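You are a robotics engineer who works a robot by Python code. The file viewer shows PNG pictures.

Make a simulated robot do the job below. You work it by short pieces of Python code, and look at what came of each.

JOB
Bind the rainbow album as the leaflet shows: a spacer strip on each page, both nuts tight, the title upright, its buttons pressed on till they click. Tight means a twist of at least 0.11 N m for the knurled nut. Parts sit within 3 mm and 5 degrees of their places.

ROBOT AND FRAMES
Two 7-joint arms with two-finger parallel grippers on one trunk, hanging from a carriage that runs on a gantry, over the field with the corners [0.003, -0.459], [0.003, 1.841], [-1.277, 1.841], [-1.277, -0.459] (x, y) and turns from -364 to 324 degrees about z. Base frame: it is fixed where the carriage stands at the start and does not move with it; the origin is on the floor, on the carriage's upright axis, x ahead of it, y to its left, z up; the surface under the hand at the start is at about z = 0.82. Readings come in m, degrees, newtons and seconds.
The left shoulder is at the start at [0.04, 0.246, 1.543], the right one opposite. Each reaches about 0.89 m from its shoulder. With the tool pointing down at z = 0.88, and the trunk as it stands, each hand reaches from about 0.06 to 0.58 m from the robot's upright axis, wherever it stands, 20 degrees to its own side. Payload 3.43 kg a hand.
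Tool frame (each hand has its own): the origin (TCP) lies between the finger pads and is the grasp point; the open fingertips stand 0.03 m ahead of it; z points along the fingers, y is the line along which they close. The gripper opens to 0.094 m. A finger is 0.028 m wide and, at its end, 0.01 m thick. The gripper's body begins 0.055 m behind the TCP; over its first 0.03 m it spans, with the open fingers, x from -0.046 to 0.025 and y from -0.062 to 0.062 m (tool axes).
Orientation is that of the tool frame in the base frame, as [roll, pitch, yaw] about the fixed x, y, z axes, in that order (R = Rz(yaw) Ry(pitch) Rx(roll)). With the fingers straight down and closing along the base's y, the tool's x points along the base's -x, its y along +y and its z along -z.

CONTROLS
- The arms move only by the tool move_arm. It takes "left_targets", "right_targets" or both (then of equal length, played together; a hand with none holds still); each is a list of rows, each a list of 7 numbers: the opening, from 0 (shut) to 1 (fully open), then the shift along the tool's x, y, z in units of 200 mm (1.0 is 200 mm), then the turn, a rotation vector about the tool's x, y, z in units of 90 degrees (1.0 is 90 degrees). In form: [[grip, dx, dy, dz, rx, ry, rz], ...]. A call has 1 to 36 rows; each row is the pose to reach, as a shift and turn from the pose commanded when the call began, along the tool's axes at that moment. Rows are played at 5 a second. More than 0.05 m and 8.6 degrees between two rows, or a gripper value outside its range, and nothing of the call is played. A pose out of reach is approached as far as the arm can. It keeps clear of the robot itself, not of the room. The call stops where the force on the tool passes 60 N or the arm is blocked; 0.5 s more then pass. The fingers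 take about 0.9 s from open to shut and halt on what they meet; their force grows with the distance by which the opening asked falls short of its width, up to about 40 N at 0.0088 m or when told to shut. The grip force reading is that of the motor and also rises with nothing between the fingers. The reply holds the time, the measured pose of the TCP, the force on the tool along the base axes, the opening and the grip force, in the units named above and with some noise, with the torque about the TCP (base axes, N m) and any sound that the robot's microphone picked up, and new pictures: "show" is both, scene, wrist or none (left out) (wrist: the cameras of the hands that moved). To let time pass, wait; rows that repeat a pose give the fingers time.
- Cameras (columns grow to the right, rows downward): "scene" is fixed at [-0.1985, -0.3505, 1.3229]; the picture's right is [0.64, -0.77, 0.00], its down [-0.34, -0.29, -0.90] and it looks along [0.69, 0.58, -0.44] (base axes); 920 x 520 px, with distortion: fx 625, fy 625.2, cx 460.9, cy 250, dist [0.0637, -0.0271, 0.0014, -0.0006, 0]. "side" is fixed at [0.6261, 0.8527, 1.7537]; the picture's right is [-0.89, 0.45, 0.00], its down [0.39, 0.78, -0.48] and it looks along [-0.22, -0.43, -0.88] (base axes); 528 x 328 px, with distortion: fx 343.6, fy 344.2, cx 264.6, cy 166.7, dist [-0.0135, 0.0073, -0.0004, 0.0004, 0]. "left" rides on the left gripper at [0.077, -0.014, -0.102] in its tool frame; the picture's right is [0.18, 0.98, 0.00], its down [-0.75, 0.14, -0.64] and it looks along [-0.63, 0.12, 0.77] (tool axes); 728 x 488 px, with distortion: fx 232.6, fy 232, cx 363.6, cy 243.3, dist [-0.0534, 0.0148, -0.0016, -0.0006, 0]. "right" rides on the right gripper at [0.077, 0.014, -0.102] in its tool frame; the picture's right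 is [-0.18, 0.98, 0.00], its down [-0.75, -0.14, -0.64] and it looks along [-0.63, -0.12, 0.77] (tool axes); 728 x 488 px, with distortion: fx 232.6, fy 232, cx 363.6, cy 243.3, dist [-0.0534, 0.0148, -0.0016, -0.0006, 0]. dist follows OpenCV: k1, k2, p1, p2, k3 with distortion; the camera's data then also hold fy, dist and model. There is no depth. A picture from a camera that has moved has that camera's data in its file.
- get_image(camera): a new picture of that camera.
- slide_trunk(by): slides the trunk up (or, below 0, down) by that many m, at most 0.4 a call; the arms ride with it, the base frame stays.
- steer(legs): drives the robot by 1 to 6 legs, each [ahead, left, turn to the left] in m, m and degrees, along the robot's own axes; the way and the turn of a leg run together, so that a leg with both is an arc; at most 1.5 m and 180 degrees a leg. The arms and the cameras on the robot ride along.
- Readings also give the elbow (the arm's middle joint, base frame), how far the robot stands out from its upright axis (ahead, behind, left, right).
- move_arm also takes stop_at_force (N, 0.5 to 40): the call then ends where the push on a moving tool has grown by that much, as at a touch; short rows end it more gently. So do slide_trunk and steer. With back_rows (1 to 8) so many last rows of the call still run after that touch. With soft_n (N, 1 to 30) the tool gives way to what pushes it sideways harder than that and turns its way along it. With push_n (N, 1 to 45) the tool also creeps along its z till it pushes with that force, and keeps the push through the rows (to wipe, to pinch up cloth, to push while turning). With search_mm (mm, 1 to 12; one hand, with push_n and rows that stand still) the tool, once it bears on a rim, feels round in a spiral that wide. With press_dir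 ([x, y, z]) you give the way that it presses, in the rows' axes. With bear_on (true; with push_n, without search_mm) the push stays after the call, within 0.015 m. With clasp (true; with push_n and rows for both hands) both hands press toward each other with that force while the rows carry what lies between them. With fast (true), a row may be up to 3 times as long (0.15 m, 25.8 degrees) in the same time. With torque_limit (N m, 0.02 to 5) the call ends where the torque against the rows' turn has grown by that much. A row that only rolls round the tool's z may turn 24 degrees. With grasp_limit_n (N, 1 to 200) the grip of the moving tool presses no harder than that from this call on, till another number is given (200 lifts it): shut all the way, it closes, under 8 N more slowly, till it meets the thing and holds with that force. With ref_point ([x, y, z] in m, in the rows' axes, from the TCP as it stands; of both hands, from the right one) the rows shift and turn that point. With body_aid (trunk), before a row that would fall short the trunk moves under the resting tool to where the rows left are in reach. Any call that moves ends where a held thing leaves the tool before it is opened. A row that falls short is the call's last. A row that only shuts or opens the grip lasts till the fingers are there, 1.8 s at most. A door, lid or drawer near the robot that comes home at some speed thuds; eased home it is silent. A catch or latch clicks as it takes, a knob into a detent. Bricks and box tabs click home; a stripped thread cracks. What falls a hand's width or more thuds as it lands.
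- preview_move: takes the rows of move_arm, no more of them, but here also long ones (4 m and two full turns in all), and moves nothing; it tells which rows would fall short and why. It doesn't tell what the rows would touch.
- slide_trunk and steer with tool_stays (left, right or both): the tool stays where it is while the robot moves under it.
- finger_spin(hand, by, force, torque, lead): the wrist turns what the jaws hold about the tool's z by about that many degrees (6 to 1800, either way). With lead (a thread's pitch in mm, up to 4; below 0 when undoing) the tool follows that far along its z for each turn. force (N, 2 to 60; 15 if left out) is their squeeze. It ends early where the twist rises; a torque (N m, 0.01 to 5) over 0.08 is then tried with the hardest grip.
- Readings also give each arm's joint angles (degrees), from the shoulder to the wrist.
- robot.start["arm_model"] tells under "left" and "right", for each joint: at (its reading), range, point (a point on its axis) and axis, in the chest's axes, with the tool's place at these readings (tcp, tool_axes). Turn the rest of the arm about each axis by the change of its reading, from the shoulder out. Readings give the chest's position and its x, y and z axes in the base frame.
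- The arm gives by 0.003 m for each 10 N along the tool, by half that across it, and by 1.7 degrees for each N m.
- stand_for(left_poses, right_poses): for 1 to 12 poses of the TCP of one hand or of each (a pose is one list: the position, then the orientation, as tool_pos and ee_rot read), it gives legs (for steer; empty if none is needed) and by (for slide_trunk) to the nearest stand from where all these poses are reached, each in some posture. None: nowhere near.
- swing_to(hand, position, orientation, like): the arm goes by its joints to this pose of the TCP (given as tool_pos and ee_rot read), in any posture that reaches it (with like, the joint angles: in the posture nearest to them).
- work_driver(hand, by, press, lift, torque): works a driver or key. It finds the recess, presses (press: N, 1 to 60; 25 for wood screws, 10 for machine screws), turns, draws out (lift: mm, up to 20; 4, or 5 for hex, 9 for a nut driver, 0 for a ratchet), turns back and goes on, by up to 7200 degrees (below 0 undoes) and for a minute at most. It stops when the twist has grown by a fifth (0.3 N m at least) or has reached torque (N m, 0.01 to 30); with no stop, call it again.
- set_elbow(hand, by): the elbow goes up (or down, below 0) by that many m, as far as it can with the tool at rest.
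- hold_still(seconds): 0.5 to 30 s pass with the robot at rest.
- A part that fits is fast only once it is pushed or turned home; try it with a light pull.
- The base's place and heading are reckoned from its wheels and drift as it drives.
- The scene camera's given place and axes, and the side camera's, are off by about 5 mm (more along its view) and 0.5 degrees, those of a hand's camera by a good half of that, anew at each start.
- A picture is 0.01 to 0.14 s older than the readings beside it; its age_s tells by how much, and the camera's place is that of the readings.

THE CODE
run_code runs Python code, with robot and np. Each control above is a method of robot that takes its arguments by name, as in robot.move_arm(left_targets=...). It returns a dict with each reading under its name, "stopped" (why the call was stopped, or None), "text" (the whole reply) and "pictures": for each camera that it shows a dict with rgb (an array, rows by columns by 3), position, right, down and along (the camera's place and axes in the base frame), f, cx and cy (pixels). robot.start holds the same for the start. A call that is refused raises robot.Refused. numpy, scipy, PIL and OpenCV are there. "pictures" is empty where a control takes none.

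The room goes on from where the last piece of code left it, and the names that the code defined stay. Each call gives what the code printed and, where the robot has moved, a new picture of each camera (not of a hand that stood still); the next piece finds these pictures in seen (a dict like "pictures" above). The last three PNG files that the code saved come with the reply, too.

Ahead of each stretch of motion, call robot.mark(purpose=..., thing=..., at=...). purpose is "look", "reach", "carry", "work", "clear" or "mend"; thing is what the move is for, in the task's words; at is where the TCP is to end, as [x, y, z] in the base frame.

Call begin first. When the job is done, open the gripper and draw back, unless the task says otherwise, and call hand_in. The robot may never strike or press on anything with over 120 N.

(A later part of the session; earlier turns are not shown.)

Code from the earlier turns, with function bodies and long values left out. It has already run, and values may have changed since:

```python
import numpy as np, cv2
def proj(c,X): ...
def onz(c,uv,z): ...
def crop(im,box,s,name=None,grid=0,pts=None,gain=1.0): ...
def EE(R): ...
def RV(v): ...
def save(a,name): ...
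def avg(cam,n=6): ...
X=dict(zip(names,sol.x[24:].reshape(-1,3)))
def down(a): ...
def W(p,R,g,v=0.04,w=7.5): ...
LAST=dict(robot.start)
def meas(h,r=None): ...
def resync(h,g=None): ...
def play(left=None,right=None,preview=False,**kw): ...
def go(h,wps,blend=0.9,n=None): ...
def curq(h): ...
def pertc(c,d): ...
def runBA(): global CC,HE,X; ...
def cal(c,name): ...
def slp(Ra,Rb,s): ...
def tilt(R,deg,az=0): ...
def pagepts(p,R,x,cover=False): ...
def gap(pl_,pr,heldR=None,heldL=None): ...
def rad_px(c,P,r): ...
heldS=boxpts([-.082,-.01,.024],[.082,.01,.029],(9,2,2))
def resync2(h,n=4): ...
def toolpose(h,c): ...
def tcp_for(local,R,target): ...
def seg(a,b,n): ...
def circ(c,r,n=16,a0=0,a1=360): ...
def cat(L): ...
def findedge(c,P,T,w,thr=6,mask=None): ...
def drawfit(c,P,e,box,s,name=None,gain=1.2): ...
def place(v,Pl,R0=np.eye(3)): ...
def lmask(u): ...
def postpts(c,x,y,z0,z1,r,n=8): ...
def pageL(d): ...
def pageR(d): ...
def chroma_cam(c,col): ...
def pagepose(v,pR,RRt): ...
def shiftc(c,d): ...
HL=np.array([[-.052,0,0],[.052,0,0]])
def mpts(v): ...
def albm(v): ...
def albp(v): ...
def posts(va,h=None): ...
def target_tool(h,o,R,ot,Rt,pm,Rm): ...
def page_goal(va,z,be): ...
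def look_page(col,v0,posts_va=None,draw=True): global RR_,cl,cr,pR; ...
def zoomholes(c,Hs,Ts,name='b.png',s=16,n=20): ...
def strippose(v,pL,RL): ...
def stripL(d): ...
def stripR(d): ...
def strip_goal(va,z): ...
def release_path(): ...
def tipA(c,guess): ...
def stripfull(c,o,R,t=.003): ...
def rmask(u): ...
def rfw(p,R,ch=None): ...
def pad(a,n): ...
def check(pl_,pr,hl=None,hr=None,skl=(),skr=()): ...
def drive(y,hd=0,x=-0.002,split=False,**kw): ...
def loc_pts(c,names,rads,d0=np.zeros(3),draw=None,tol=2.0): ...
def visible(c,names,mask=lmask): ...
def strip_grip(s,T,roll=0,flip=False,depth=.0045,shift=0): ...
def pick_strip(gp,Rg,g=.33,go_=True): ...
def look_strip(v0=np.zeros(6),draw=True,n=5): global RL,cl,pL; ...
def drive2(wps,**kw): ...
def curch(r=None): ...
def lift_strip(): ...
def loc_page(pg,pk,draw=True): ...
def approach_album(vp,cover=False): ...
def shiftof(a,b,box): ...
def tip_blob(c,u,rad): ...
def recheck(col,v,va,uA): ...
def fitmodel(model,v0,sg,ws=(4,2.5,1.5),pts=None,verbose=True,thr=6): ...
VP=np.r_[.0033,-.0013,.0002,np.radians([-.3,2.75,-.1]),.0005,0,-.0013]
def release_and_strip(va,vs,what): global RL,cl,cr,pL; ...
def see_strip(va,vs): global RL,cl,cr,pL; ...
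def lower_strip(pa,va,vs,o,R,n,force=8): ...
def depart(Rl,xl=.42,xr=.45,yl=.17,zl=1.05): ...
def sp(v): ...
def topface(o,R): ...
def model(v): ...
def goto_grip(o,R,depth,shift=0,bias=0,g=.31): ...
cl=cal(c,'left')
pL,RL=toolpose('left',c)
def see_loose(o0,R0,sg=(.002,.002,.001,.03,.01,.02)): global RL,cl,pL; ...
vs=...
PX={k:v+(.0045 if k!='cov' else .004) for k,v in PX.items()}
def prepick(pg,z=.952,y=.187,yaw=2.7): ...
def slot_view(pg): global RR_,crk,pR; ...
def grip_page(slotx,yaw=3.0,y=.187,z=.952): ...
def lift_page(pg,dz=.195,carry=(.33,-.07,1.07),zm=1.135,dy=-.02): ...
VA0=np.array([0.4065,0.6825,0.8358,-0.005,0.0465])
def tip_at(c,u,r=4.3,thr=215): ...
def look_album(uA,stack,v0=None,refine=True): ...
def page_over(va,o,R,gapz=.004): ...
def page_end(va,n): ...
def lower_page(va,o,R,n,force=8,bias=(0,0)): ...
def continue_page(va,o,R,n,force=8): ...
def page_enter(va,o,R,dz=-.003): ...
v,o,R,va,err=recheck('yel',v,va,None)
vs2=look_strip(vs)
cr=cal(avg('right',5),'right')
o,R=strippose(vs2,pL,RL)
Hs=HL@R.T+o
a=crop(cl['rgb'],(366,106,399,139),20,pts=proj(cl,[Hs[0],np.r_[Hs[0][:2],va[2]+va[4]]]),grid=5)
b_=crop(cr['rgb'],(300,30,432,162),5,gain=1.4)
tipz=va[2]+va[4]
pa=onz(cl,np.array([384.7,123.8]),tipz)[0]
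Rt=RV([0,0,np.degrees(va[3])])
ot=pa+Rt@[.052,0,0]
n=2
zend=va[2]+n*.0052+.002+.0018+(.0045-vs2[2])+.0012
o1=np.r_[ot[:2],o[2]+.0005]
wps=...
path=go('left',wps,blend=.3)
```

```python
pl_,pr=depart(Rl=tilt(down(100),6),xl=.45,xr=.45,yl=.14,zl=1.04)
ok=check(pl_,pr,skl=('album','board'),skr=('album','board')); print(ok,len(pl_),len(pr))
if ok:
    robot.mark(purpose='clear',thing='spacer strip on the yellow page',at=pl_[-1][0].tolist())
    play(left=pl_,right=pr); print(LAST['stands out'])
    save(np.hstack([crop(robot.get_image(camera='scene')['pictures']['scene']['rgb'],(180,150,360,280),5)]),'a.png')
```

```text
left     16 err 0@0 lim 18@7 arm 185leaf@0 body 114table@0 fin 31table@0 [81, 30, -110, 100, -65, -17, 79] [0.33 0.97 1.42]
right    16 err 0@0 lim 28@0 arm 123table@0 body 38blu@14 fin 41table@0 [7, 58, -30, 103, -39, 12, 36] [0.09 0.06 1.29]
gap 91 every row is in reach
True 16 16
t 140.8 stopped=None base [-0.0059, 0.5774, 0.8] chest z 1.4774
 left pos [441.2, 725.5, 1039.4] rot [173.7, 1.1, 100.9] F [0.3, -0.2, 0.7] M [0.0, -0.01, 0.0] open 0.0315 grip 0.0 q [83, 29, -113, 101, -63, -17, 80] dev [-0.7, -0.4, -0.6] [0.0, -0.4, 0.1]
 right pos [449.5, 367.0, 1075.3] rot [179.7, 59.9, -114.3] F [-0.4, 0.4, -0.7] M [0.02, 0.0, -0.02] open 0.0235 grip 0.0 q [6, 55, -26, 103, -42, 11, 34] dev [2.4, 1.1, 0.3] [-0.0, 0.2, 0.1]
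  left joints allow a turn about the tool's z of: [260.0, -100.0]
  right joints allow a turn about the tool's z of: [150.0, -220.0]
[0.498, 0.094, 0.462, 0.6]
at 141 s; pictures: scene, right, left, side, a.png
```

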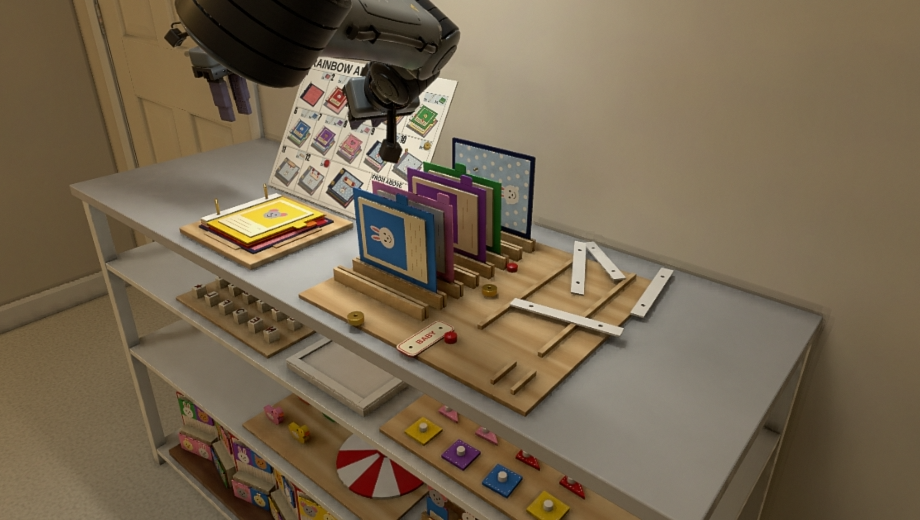

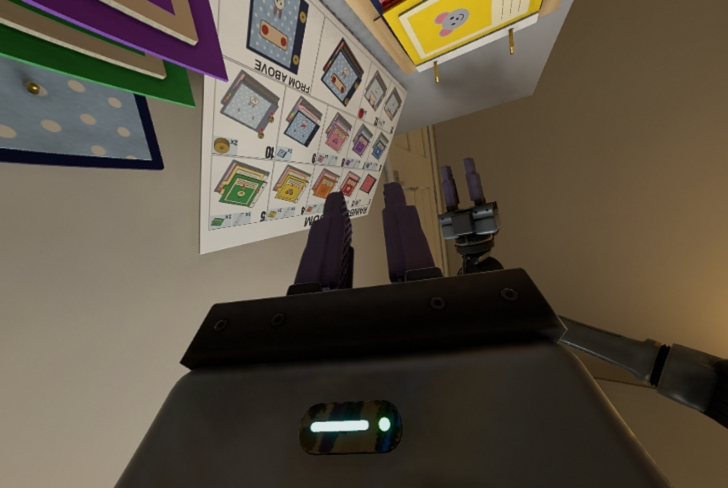

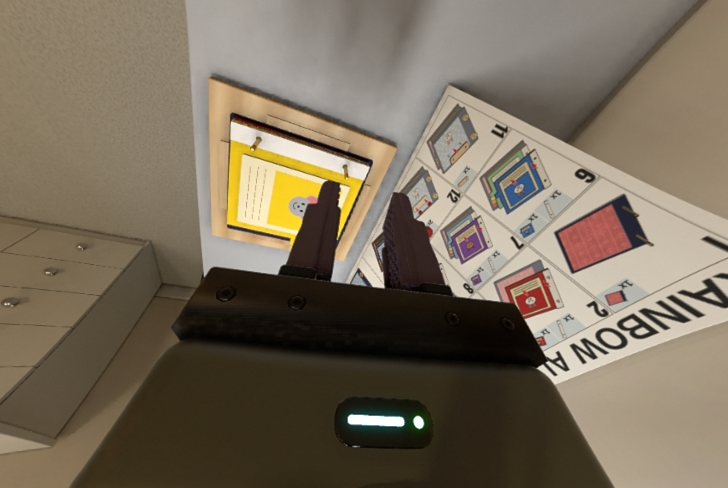

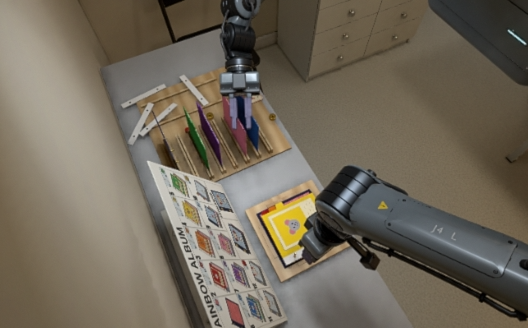

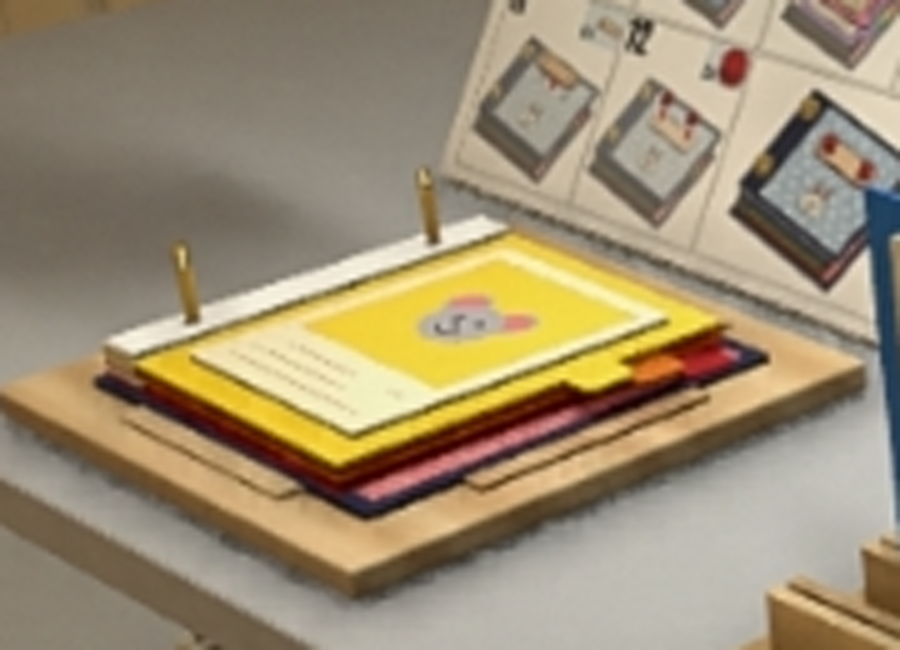

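```python
robot.mark(purpose='reach',thing='spacer strip for the green page',at=[.483,.014,.864])
drive2([(-.002,-.13,0)])
cl=cal(avg('left',5),'left')
names=visible(cl,['s3a','s3b','s5a','s5b','s6a','s6b','s7a','s7b']); print(names)
T,_=loc_pts(cl,names,[.00325]*len(names))
gp,Rg=strip_grip('s3',T,0,False,depth=.0043); print(gp,EE(Rg))
save(crop(cl['rgb'],(200,0,560,300),3,pts=proj(cl,T([X[k] for k in names]))),'a.png')
```

```text
t 144.9 stopped=None base [-0.0025, -0.1296, 0.0] chest z 1.4781
 left pos [445.6, 8.3, 1038.6] rot [173.7, 1.1, 99.9] F [-0.7, -0.9, 0.7] M [-0.01, 0.0, 0.04] open 0.0315 grip 0.2 q [83, 29, -113, 101, -63, -17, 80] dev [0.0, 0.0, 0.4] [0.0, 0.0, 0.0]
 right pos [445.5, -349.0, 1076.3] rot [179.6, 59.9, -115.6] F [-0.6, -1.1, 0.2] M [-0.02, 0.01, -0.02] open 0.0235 grip 0.0 q [6, 55, -26, 103, -42, 10, 34] dev [0.0, 0.0, 0.4] [0.0, 0.0, 0.0]
['s3a', 's3b', 's5a', 's5b', 's6a', 's6b', 's7a', 's7b']
 loc [3.9 1.1] yaw 0.46 {'s3a': [0.0, 0.0], 's3b': [0.0, -0.2], 's5a': [-0.2, 0.0], 's5b': [-0.1, 0.3], 's6a': [0.3, -0.2], 's6b': [0.2, 0.0], 's7a': [-0.4, 0.1], 's7b': [0.0, -0.0]}
[0.4844 0.0143 0.8642] [180.      -0.2761 100.6823]
at 145 s; pictures: scene, right, left, side, a.png
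```

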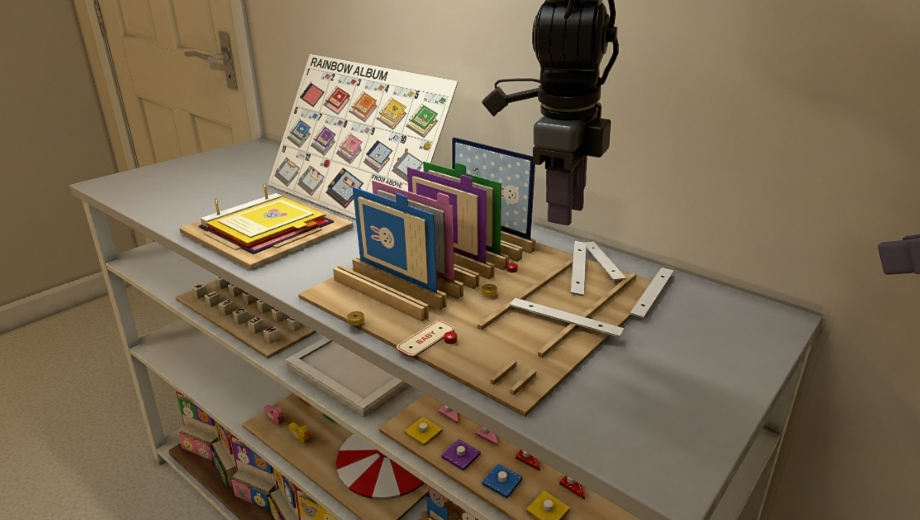

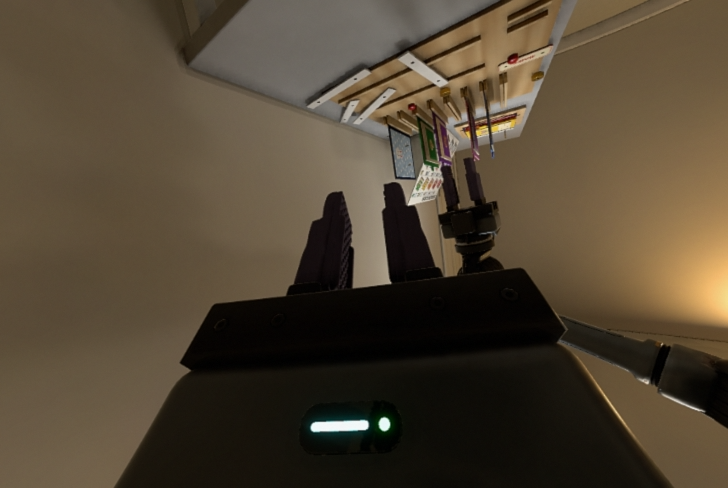

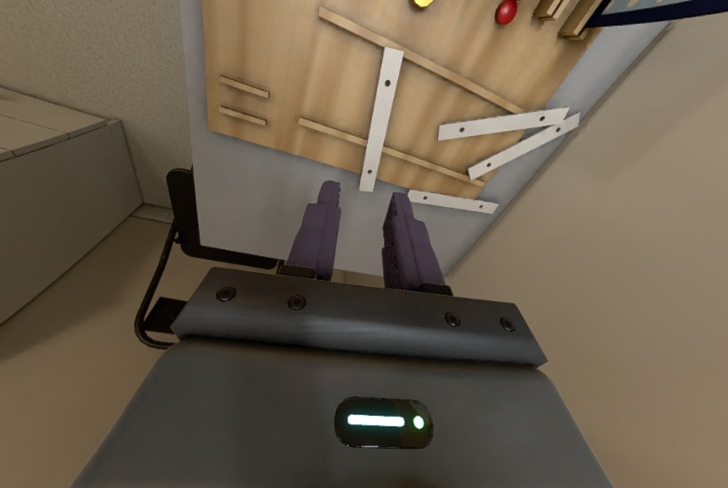

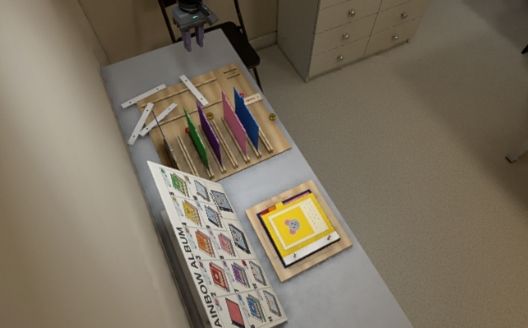

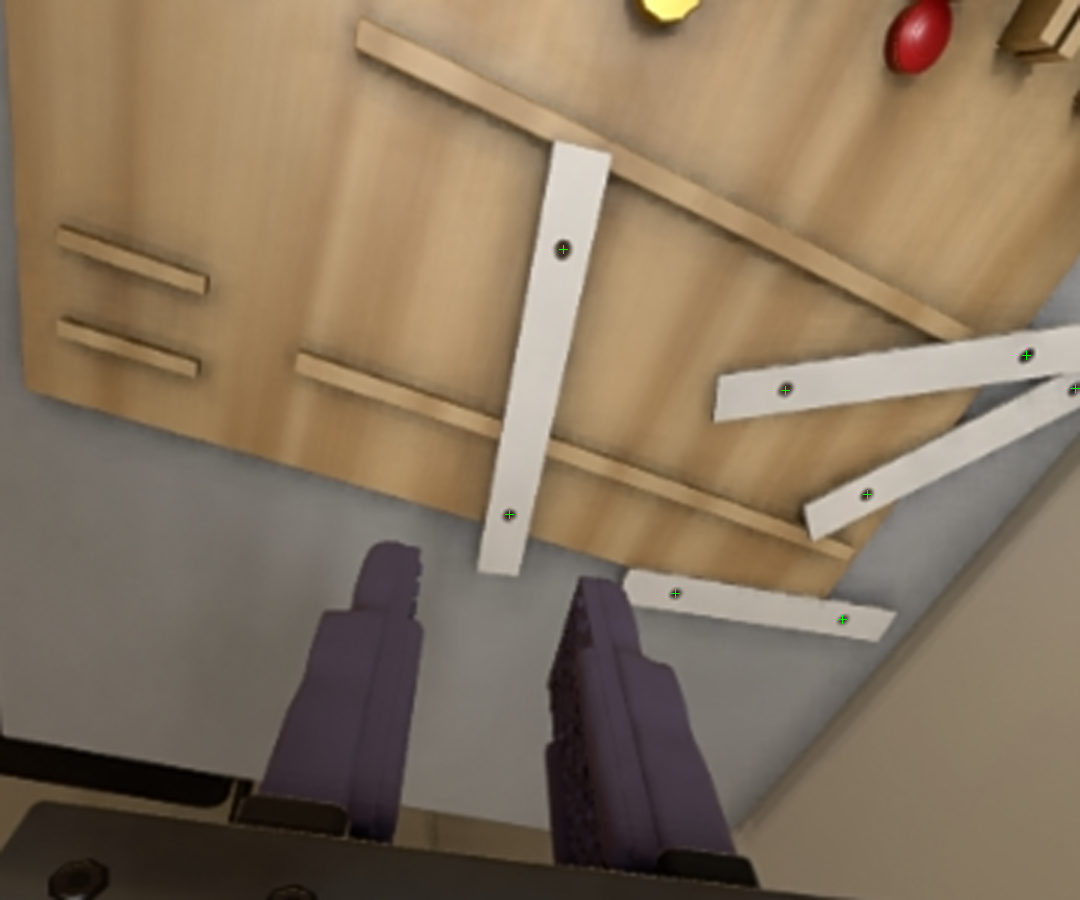

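```python
gp,Rg=strip_grip('s3',T,0,False,depth=.0046,shift=.007); print(gp,EE(Rg))
r=pick_strip(gp,Rg)
if r['stopped'] is None: vs=look_strip(np.array([-.007,-.0006,0,0,0,0]))
```

```text
[0.4831 0.0211 0.8639] [180.      -0.2761 100.6823]
left     8 err 0@0 lim 23@0 arm 119pur@7 body 58pin@4 fin 127slots@7 [62, 15, -112, 57, -52, -8, 55] [0.33 0.18 1.31]
gap 270 every row is in reach
t 146.7 stopped=None base [-0.0025, -0.13, 0.0] chest z 1.4770
 left pos [484.1, 21.1, 877.3] rot [179.7, 0.0, 100.5] F [0.7, 0.2, -0.6] M [-0.01, 0.02, 0.02] open 0.0315 grip 0.0 q [67, 16, -119, 62, -49, -5, 61] dev [0.9, 0.0, 1.4] [-0.2, -0.3, -0.2]
  left joints allow a turn about the tool's z of: [250.0, -270.0]
t 147.9 stopped=None base [-0.0025, -0.13, 0.0] chest z 1.4770
 left pos [483.3, 20.4, 863.1] rot [179.7, -0.1, 100.5] F [-0.3, 0.5, -1.0] M [0.04, 0.02, 0.02] open 0.0315 grip 0.1 q [65, 14, -119, 58, -48, -4, 60] dev [0.8, -0.7, 0.2] [-0.1, -0.3, -0.2]
  left joints allow a turn about the tool's z of: [250.0, -270.0]
t 149.1 stopped=None base [-0.0025, -0.13, 0.0] chest z 1.4770
 left pos [483.3, 20.3, 863.0] rot [179.7, -0.1, 100.5] F [-0.4, 0.2, -0.1] M [0.01, -0.01, 0.01] open 0.0188 grip 19.6 q [65, 14, -119, 58, -48, -4, 60] dev [0.8, -0.8, 0.1] [-0.1, -0.3, -0.2]
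  left_mean force: [0.52, -0.18, -0.12]
  right_mean force: [0.22, -0.09, -0.07]
  left joints allow a turn about the tool's z of: [250.0, -270.0]
 edges [69] of [69] median px 0.12
 strip in hand [-7.6 -0.7 -1.8] [-1.3  -0.03  0.18]
at 149 s; pictures: scene, left, side, a.png
```

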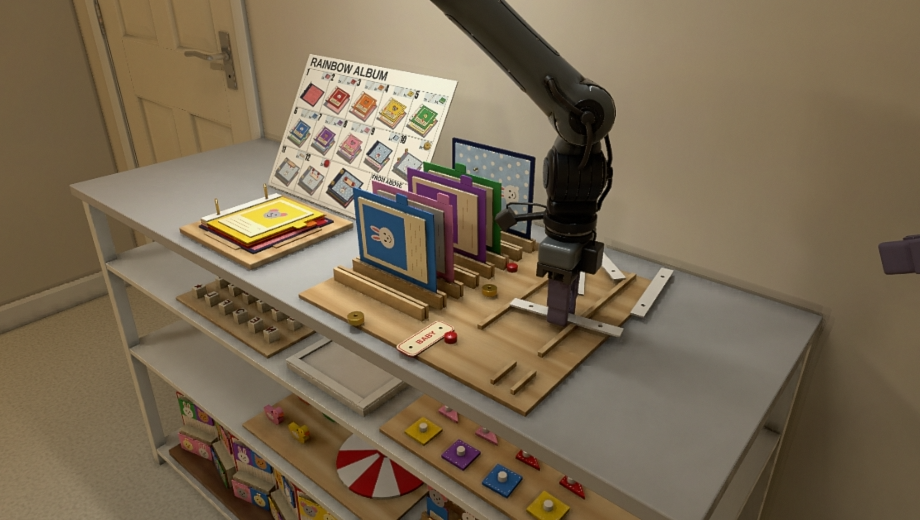

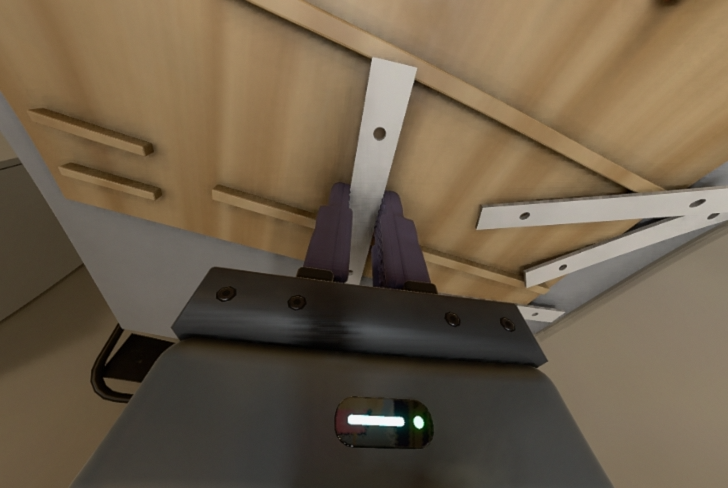

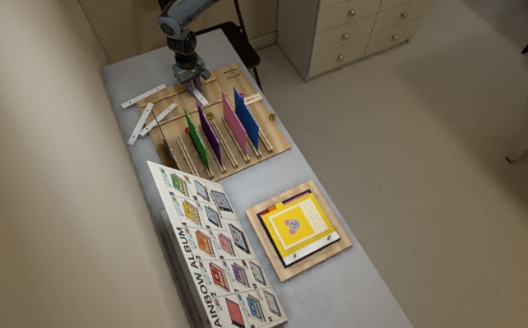

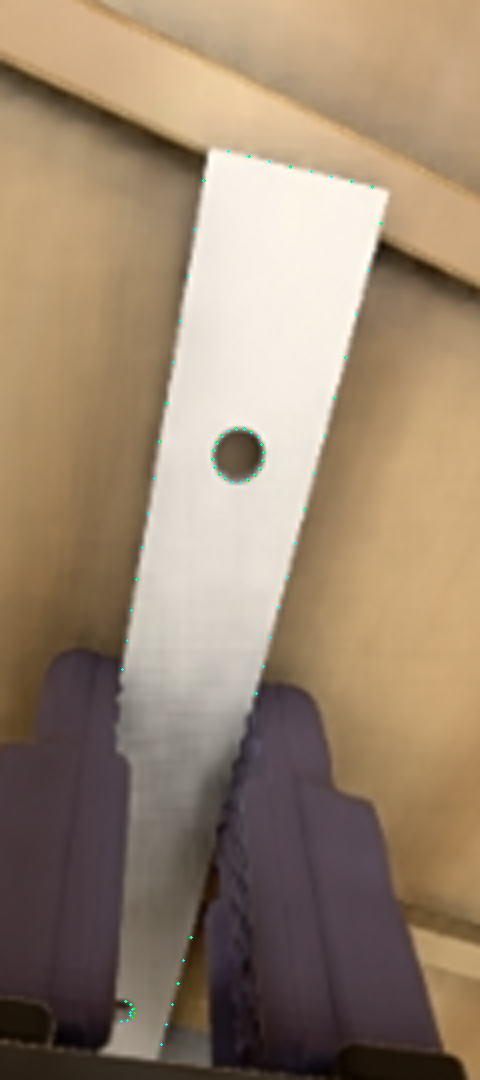

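```python
path=lift_strip(); ok=check(path,None,heldS,skl=('tray','table')); print(ok)
if ok:
    robot.mark(purpose='carry',thing='spacer strip for the green page',at=path[-1][0].tolist())
    play(left=path); vs=look_strip(vs)
    if abs(vs[0]+.0076)<.002 and LAST['left_opening']>.017:
        robot.mark(purpose='reach',thing='green page',at=[PX['gre'],.187,.952])
        drive2([(-.026,-.02,25),(-.002,.10,25)])
        pk=prepick('gre'); slot_view('gre')
```

```text
left     15 err 0@0 lim 12@12 arm 123pur@0 body 57pin@2 fin 128pin@8 held 64slots@0 [75, 39, -102, 111, -71, -24, 160] [0.31 0.31 1.4 ]
gap 269 every row is in reach
True
t 152.4 stopped=None base [-0.0025, -0.13, 0.0] chest z 1.4770
 left pos [402.5, 41.2, 1051.3] rot [179.9, 6.3, 179.8] F [-0.2, -0.8, 0.1] M [0.02, -0.02, -0.02] open 0.0188 grip 19.1 q [73, 40, -99, 111, -74, -25, 159] dev [0.7, 1.8, 1.3] [0.1, -0.3, 0.0]
  left joints allow a turn about the tool's z of: [340.0, -10.0]
 edges [67] of [69] median px 0.13
 strip in hand [-7.6 -0.7 -1.7] [-0.84 -0.    0.28]
t 155.2 stopped=None base [-0.0016, 0.0994, 25.2] chest z 1.4767
 left pos [290.4, 428.3, 1051.1] rot [179.9, 6.1, -154.8] F [0.6, 0.4, -0.6] M [0.0, -0.01, 0.0] open 0.0188 grip 19.8 q [73, 39, -99, 111, -73, -25, 159] dev [0.0, 0.0, 0.4] [0.0, 0.0, 0.0]
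 right pos [498.5, 95.9, 1075.6] rot [179.8, 59.9, -90.1] F [-0.2, -0.7, 1.0] M [0.0, 0.01, -0.02] open 0.0235 grip 0.1 q [6, 55, -26, 103, -42, 10, 34] dev [0.0, 0.0, 0.4] [0.0, 0.0, 0.0]
right    6 err 0@0 lim 37@2 arm 166gre@5 body 81cov@5 fin 10gre@5 [25, 40, -42, 70, -46, 18, 19] [ 0.35 -0.23  1.24]
gap 306 every row is in reach
t 156.9 stopped=None base [0.0001, 0.1044, 25.2] chest z 1.4767
 right pos [561.7, 139.8, 980.2] rot [-179.9, 60.0, -87.1] F [-0.5, -0.3, -0.5] M [-0.06, -0.03, -0.01] open 0.0235 grip 0.1 q [24, 40, -40, 69, -48, 18, 17] dev [1.2, 0.4, 0.7] [0.0, -0.0, 0.1]
  right joints allow a turn about the tool's z of: [180.0, -250.0]
centre x 0.5592999999999999 tool x 0.5605660005759026
at 157 s; pictures: scene, right, left, side, a.png
```

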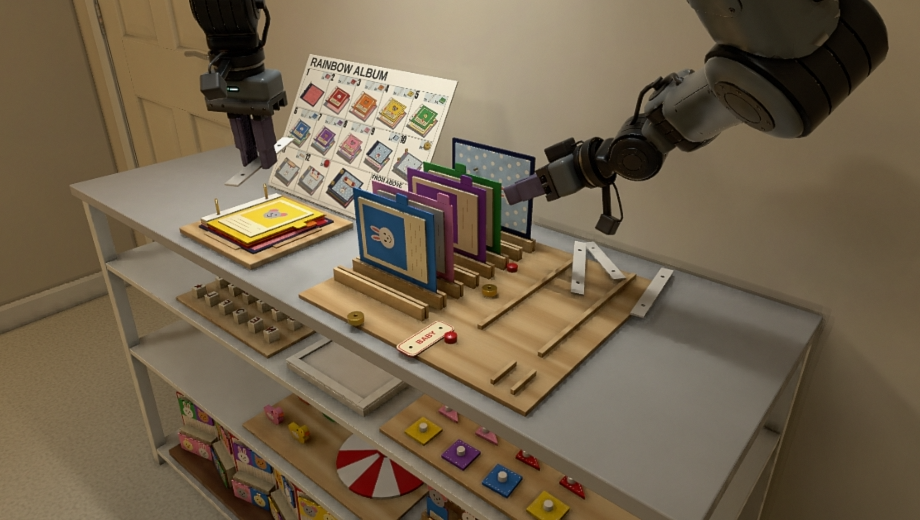

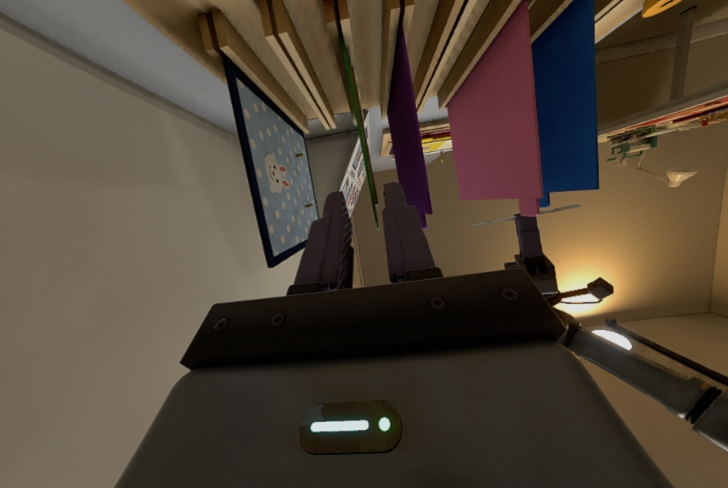

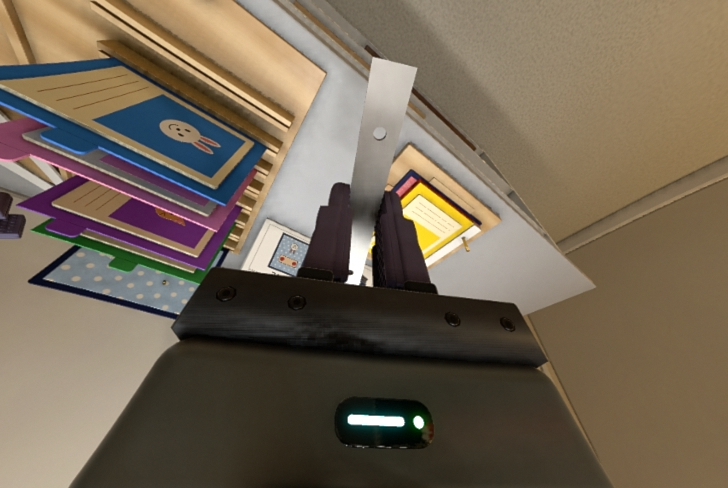

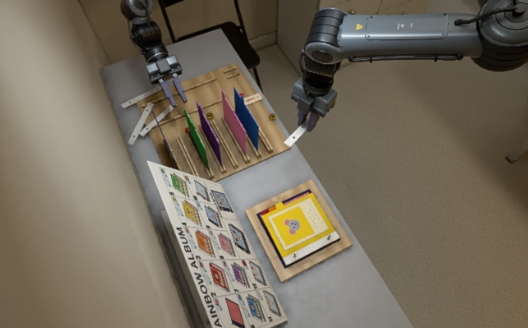

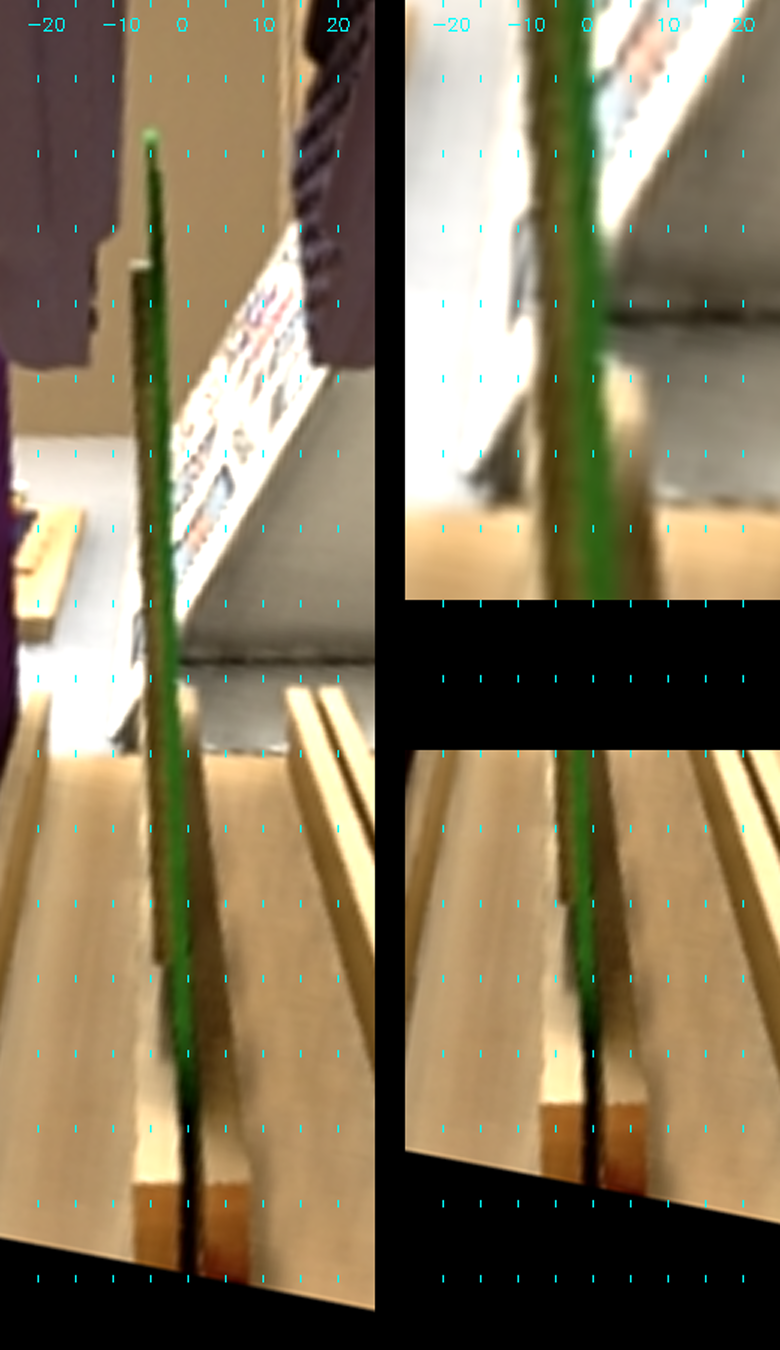

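```python
r=grip_page(PX['gre'])
```

```text
t 158.7 stopped=None base [0.0001, 0.1044, 25.2] chest z 1.4767
 right pos [558.7, 187.9, 953.0] rot [179.8, 60.0, -87.0] F [-1.3, 0.9, 0.1] M [0.01, 0.09, 0.06] open 0.0055 grip 40.3 q [28, 32, -44, 60, -46, 17, 14] dev [0.2, 0.9, 0.9] [-0.0, 0.1, 0.2]
  right joints allow a turn about the tool's z of: [240.0, -260.0]
at 159 s; pictures: scene, right, side
```

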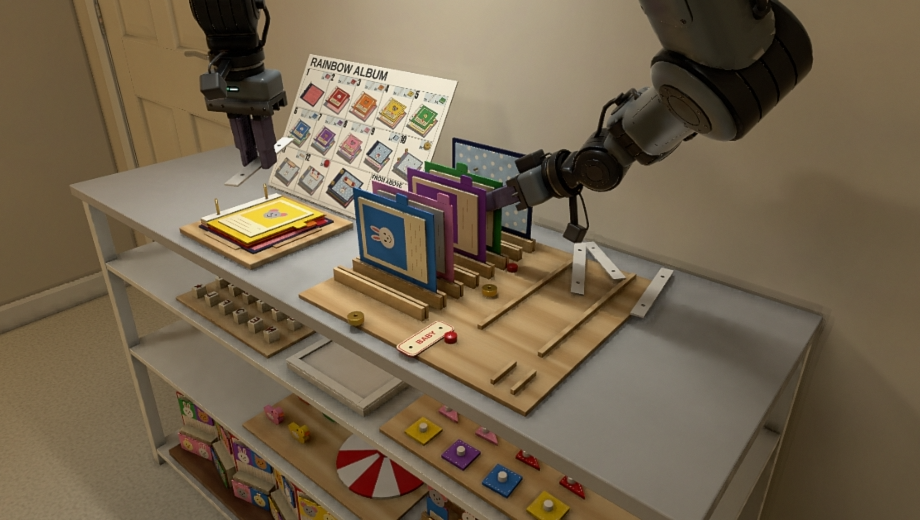

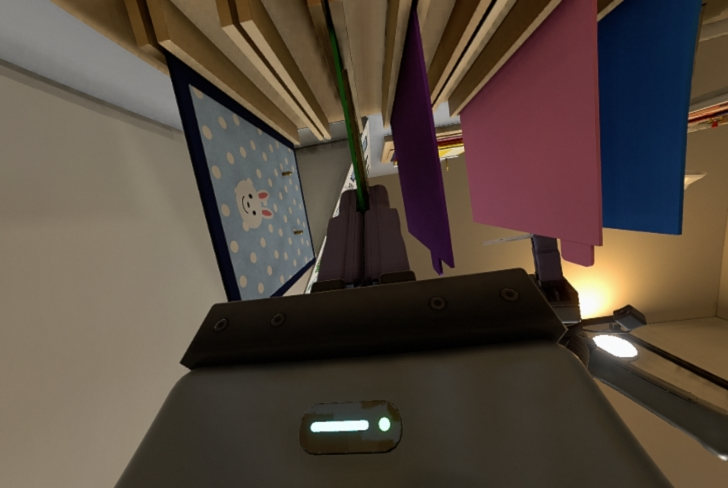

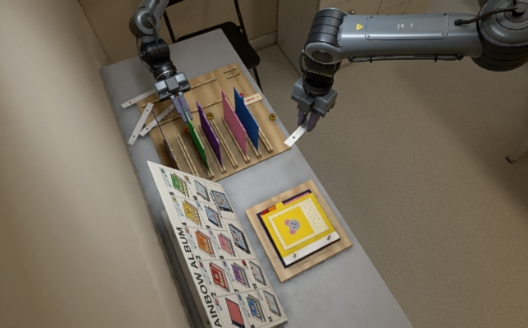

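```python
pr,held=lift_page('gre'); ok=check(None,pr,heldS,held,skr=('slots','tray','table')); print(ok,len(pr))
if ok:
    robot.mark(purpose='carry',thing='green page',at=[.323,.570,.88])
    r=play(right=pr)
    if r['stopped'] is None and r['right_opening']>.004:
        drive2([(-.002,.58,0)]); print(VP,v)
```

```text
right    22 err 0@0 lim 27@15 arm 122pur@0 body 36cov@0 fin 21pur@0 held 22pur@5 [-37, 16, -23, 115, -2, 14, 82] [ 0.02 -0.25  1.2 ]
gap 73 every row is in reach
True 22
t 163.6 stopped=None base [0.0001, 0.1044, 25.2] chest z 1.4767
 right pos [327.9, 180.8, 1071.4] rot [90.6, 6.6, 145.6] F [0.4, 0.0, 0.1] M [-0.06, -0.01, -0.02] open 0.0055 grip 40.0 q [-39, 9, -16, 114, -13, 14, 77] dev [1.8, 0.6, 1.4] [-0.0, -0.0, 0.5]
  right joints allow a turn about the tool's z of: [100.0, -270.0]
t 166.5 stopped=None base [-0.0063, 0.576, 0.4] chest z 1.4771
 left pos [396.0, 752.4, 1051.2] rot [179.9, 6.2, -179.6] F [0.8, 0.1, -0.2] M [0.0, -0.02, -0.01] open 0.0188 grip 19.2 q [73, 39, -99, 111, -73, -25, 159] dev [0.0, 0.0, 0.4] [0.0, 0.0, 0.0]
 right pos [326.3, 510.8, 1071.1] rot [90.8, 6.7, 120.5] F [0.0, -0.2, 0.0] M [0.0, 0.04, 0.03] open 0.0055 grip 40.0 q [-39, 9, -16, 114, -12, 14, 77] dev [0.0, 0.0, 0.4] [0.0, 0.0, 0.0]
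[ 0.0033 -0.0013  0.0002 -0.0052  0.048  -0.0017  0.0005  0.     -0.0013] [ 0.0027 -0.0012  0.0002 -0.0026  0.0533 -0.0037  0.0013 -0.0006 -0.0009]
at 167 s; pictures: scene, right, left, side
```

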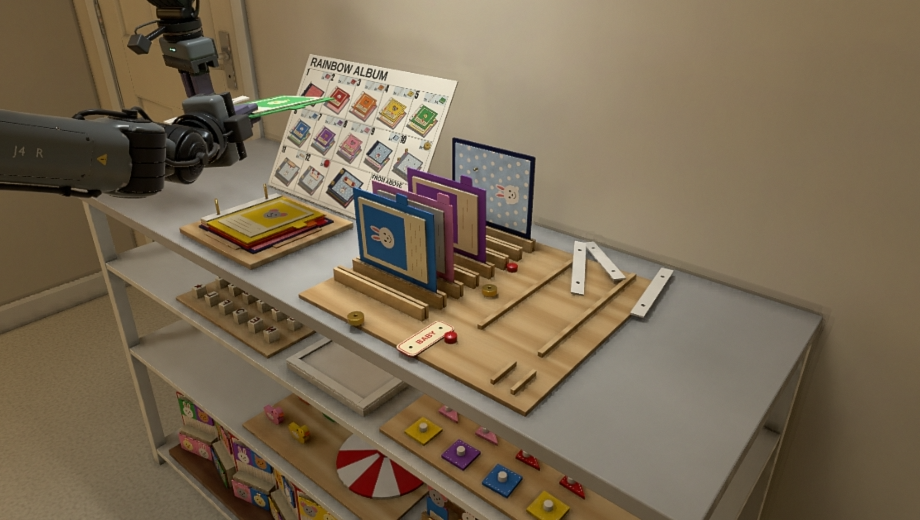

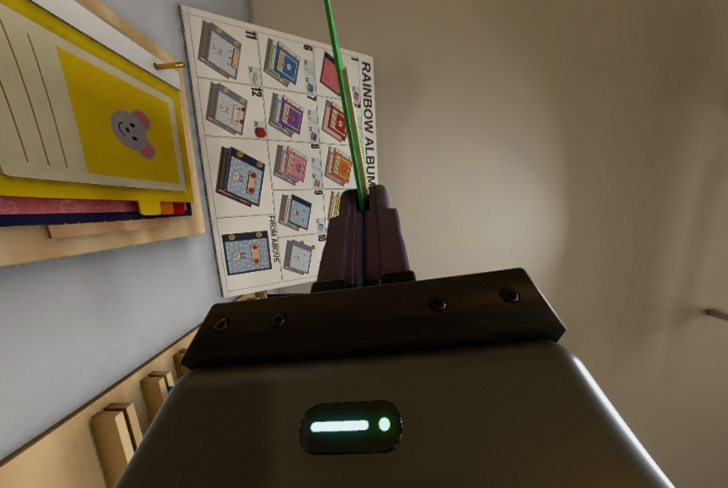

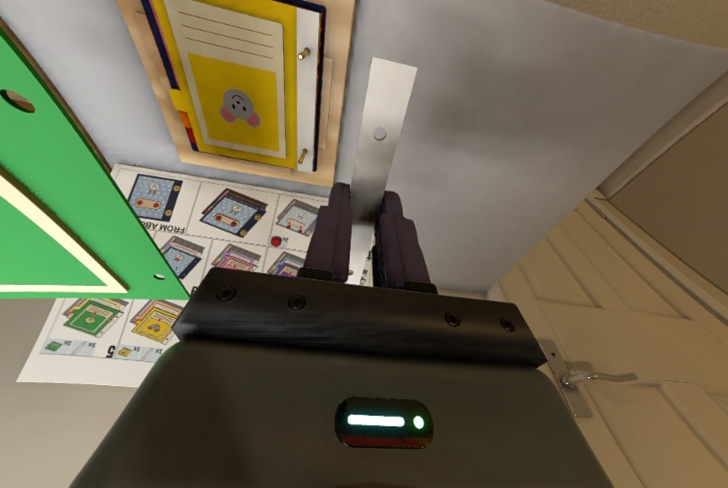

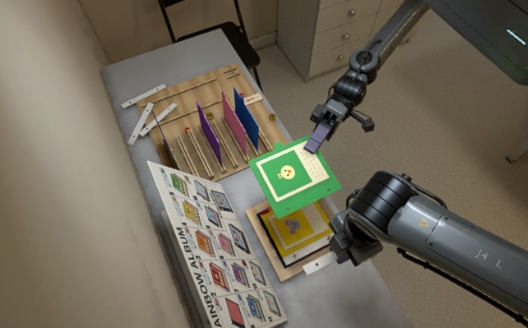

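```python
r=approach_album(VP)
v,o,R=look_page('gre',VP)
uA=proj(cl,posts(VA0)[0])[0]; print(uA)
x0,y0=np.round(uA).astype(int)
save(crop(cl['rgb'],(x0-18,y0-18,x0+24,y0+18),18,pts=[uA],grid=5),'c.png')
```

```text
left     7 err 0@0 lim 12@0 arm 194leaf@6 body 149leaf@6 fin 86album@6 held 78leaf@6 [65, 31, -103, 90, -64, -21, 146] [0.3  0.98 1.34]
right    7 err 0@0 lim 28@5 arm 89table@6 body 28board@6 fin 54album@6 held 54album@6 [-24, 6, -24, 76, -7, 36, 74] [-0.07  0.31  1.16]
gap 66 every row is in reach
t 168.4 stopped=None base [-0.0062, 0.5765, 0.4] chest z 1.4771
 left pos [409.9, 743.5, 948.9] rot [180.0, 0.3, 179.9] F [0.5, 0.0, -0.5] M [0.0, -0.01, 0.01] open 0.0188 grip 19.2 q [65, 31, -102, 90, -64, -22, 146] dev [0.9, 1.5, -2.1] [-0.0, -0.3, 0.1]
 right pos [323.0, 541.9, 908.7] rot [90.9, 7.3, 119.8] F [0.1, 0.0, -0.9] M [0.0, 0.02, 0.02] open 0.0055 grip 39.6 q [-24, 3, -20, 76, -12, 36, 70] dev [-0.5, 0.2, -1.3] [-0.1, -0.1, 0.0]
  left joints allow a turn about the tool's z of: [340.0, -30.0]
  right joints allow a turn about the tool's z of: [100.0, -300.0]
 edges [134, 33] of [144, 34] median px 0.13
 grip [ 4.7 -1.7 -0.4] [-0.64  2.52 -0.31] [-0.1  0.4 -1.7] holes [[354.75, 655.35, 893.38], [458.75, 654.52, 893.96]] rpy [-7.54 -0.32 -0.46]
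[282.5863  74.9149]
at 168 s; pictures: scene, right, left, side, a.png, c.png
```

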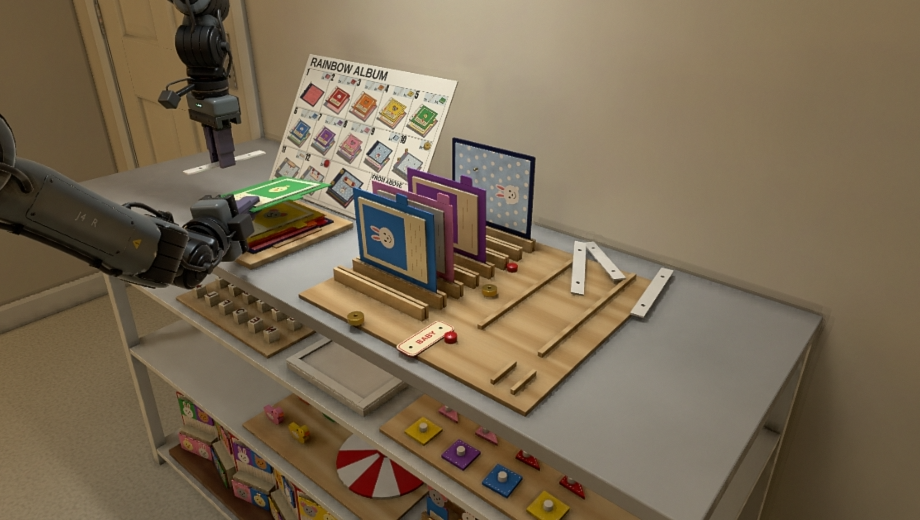

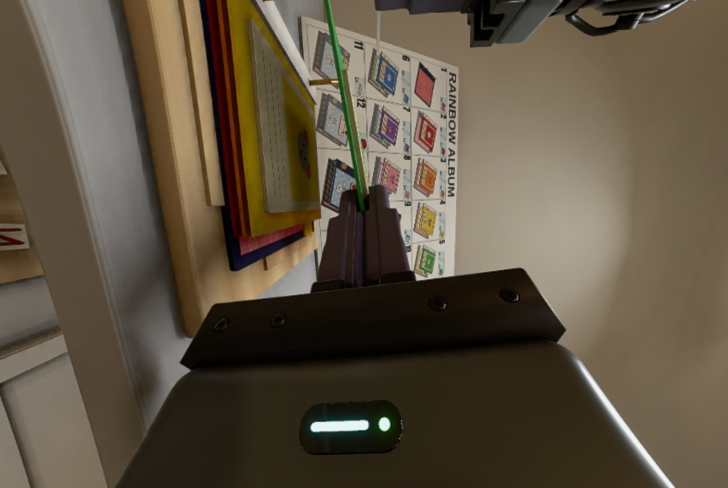

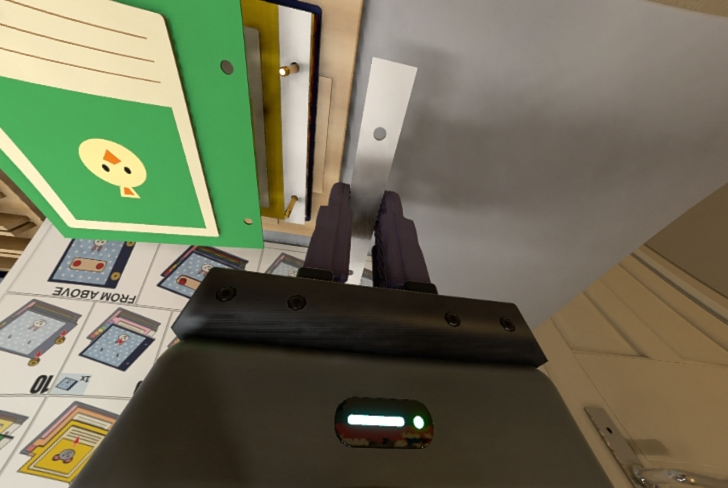

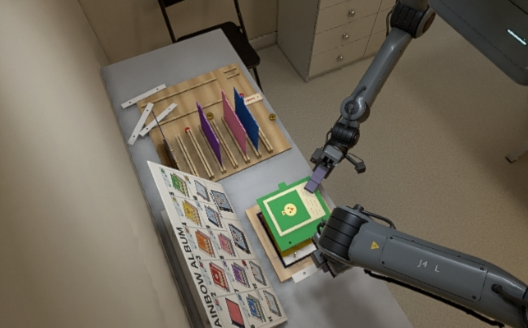

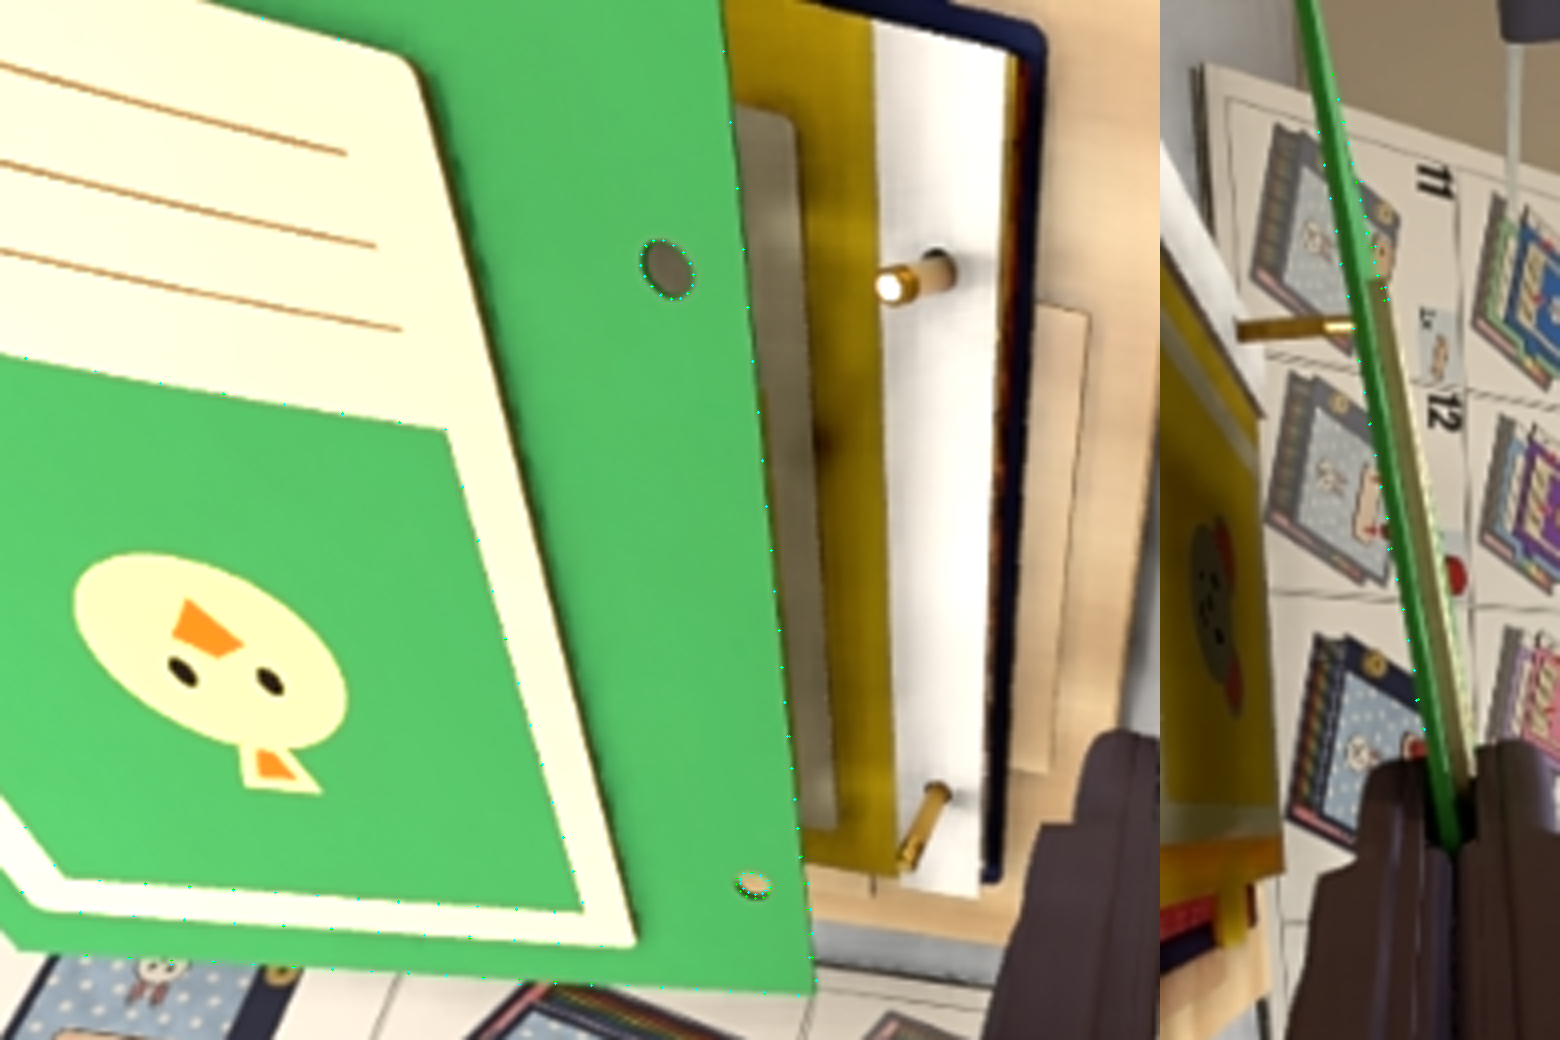

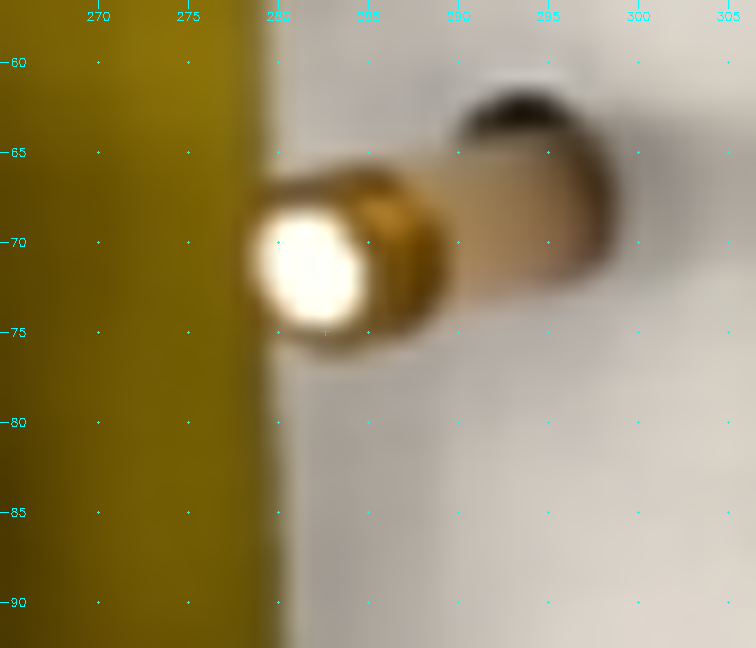

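```python
va=look_album((281.7,71.4),.0156)
assert abs(np.degrees(va[3]))<1.2 and np.linalg.norm(va[:2]-VA0[:2])<.005
page_over(va,o,R)
v,o,R,va,err=recheck('gre',v,va,None); print(err)
```

```text
edges [39] of [48] median px 0.13
 tip [281.8   71.45] r 3.0 posts [[352.85, 682.32, 882.25], [456.85, 682.21, 882.25]] yaw -0.06
t 169.8 stopped=None base [-0.0062, 0.5765, 0.4] chest z 1.4771
 right pos [322.1, 569.7, 902.7] rot [91.0, 6.7, 120.3] F [0.4, 0.2, -0.1] M [-0.04, 0.0, -0.04] open 0.0055 grip 39.7 q [-23, 1, -21, 72, -12, 36, 69] dev [-0.4, 1.4, 0.7] [-0.2, -0.0, 0.1]
  right joints allow a turn about the tool's z of: [90.0, -310.0]
 edges [141, 30] of [144, 34] median px 0.10
 grip [ 5.2 -0.5 -0.5] [-0.7   2.59 -0.35] [-0.6  0.9 -1.6] holes [[352.63, 683.29, 886.42], [456.63, 683.28, 886.35]] rpy [-7.09  0.03 -0.01]
 holes - posts [[-0.34, 0.73, 3.88], [-0.34, 0.8, 3.79]]
0.0008039818088432238
at 170 s; pictures: scene, right, side, a.png, b.png
```

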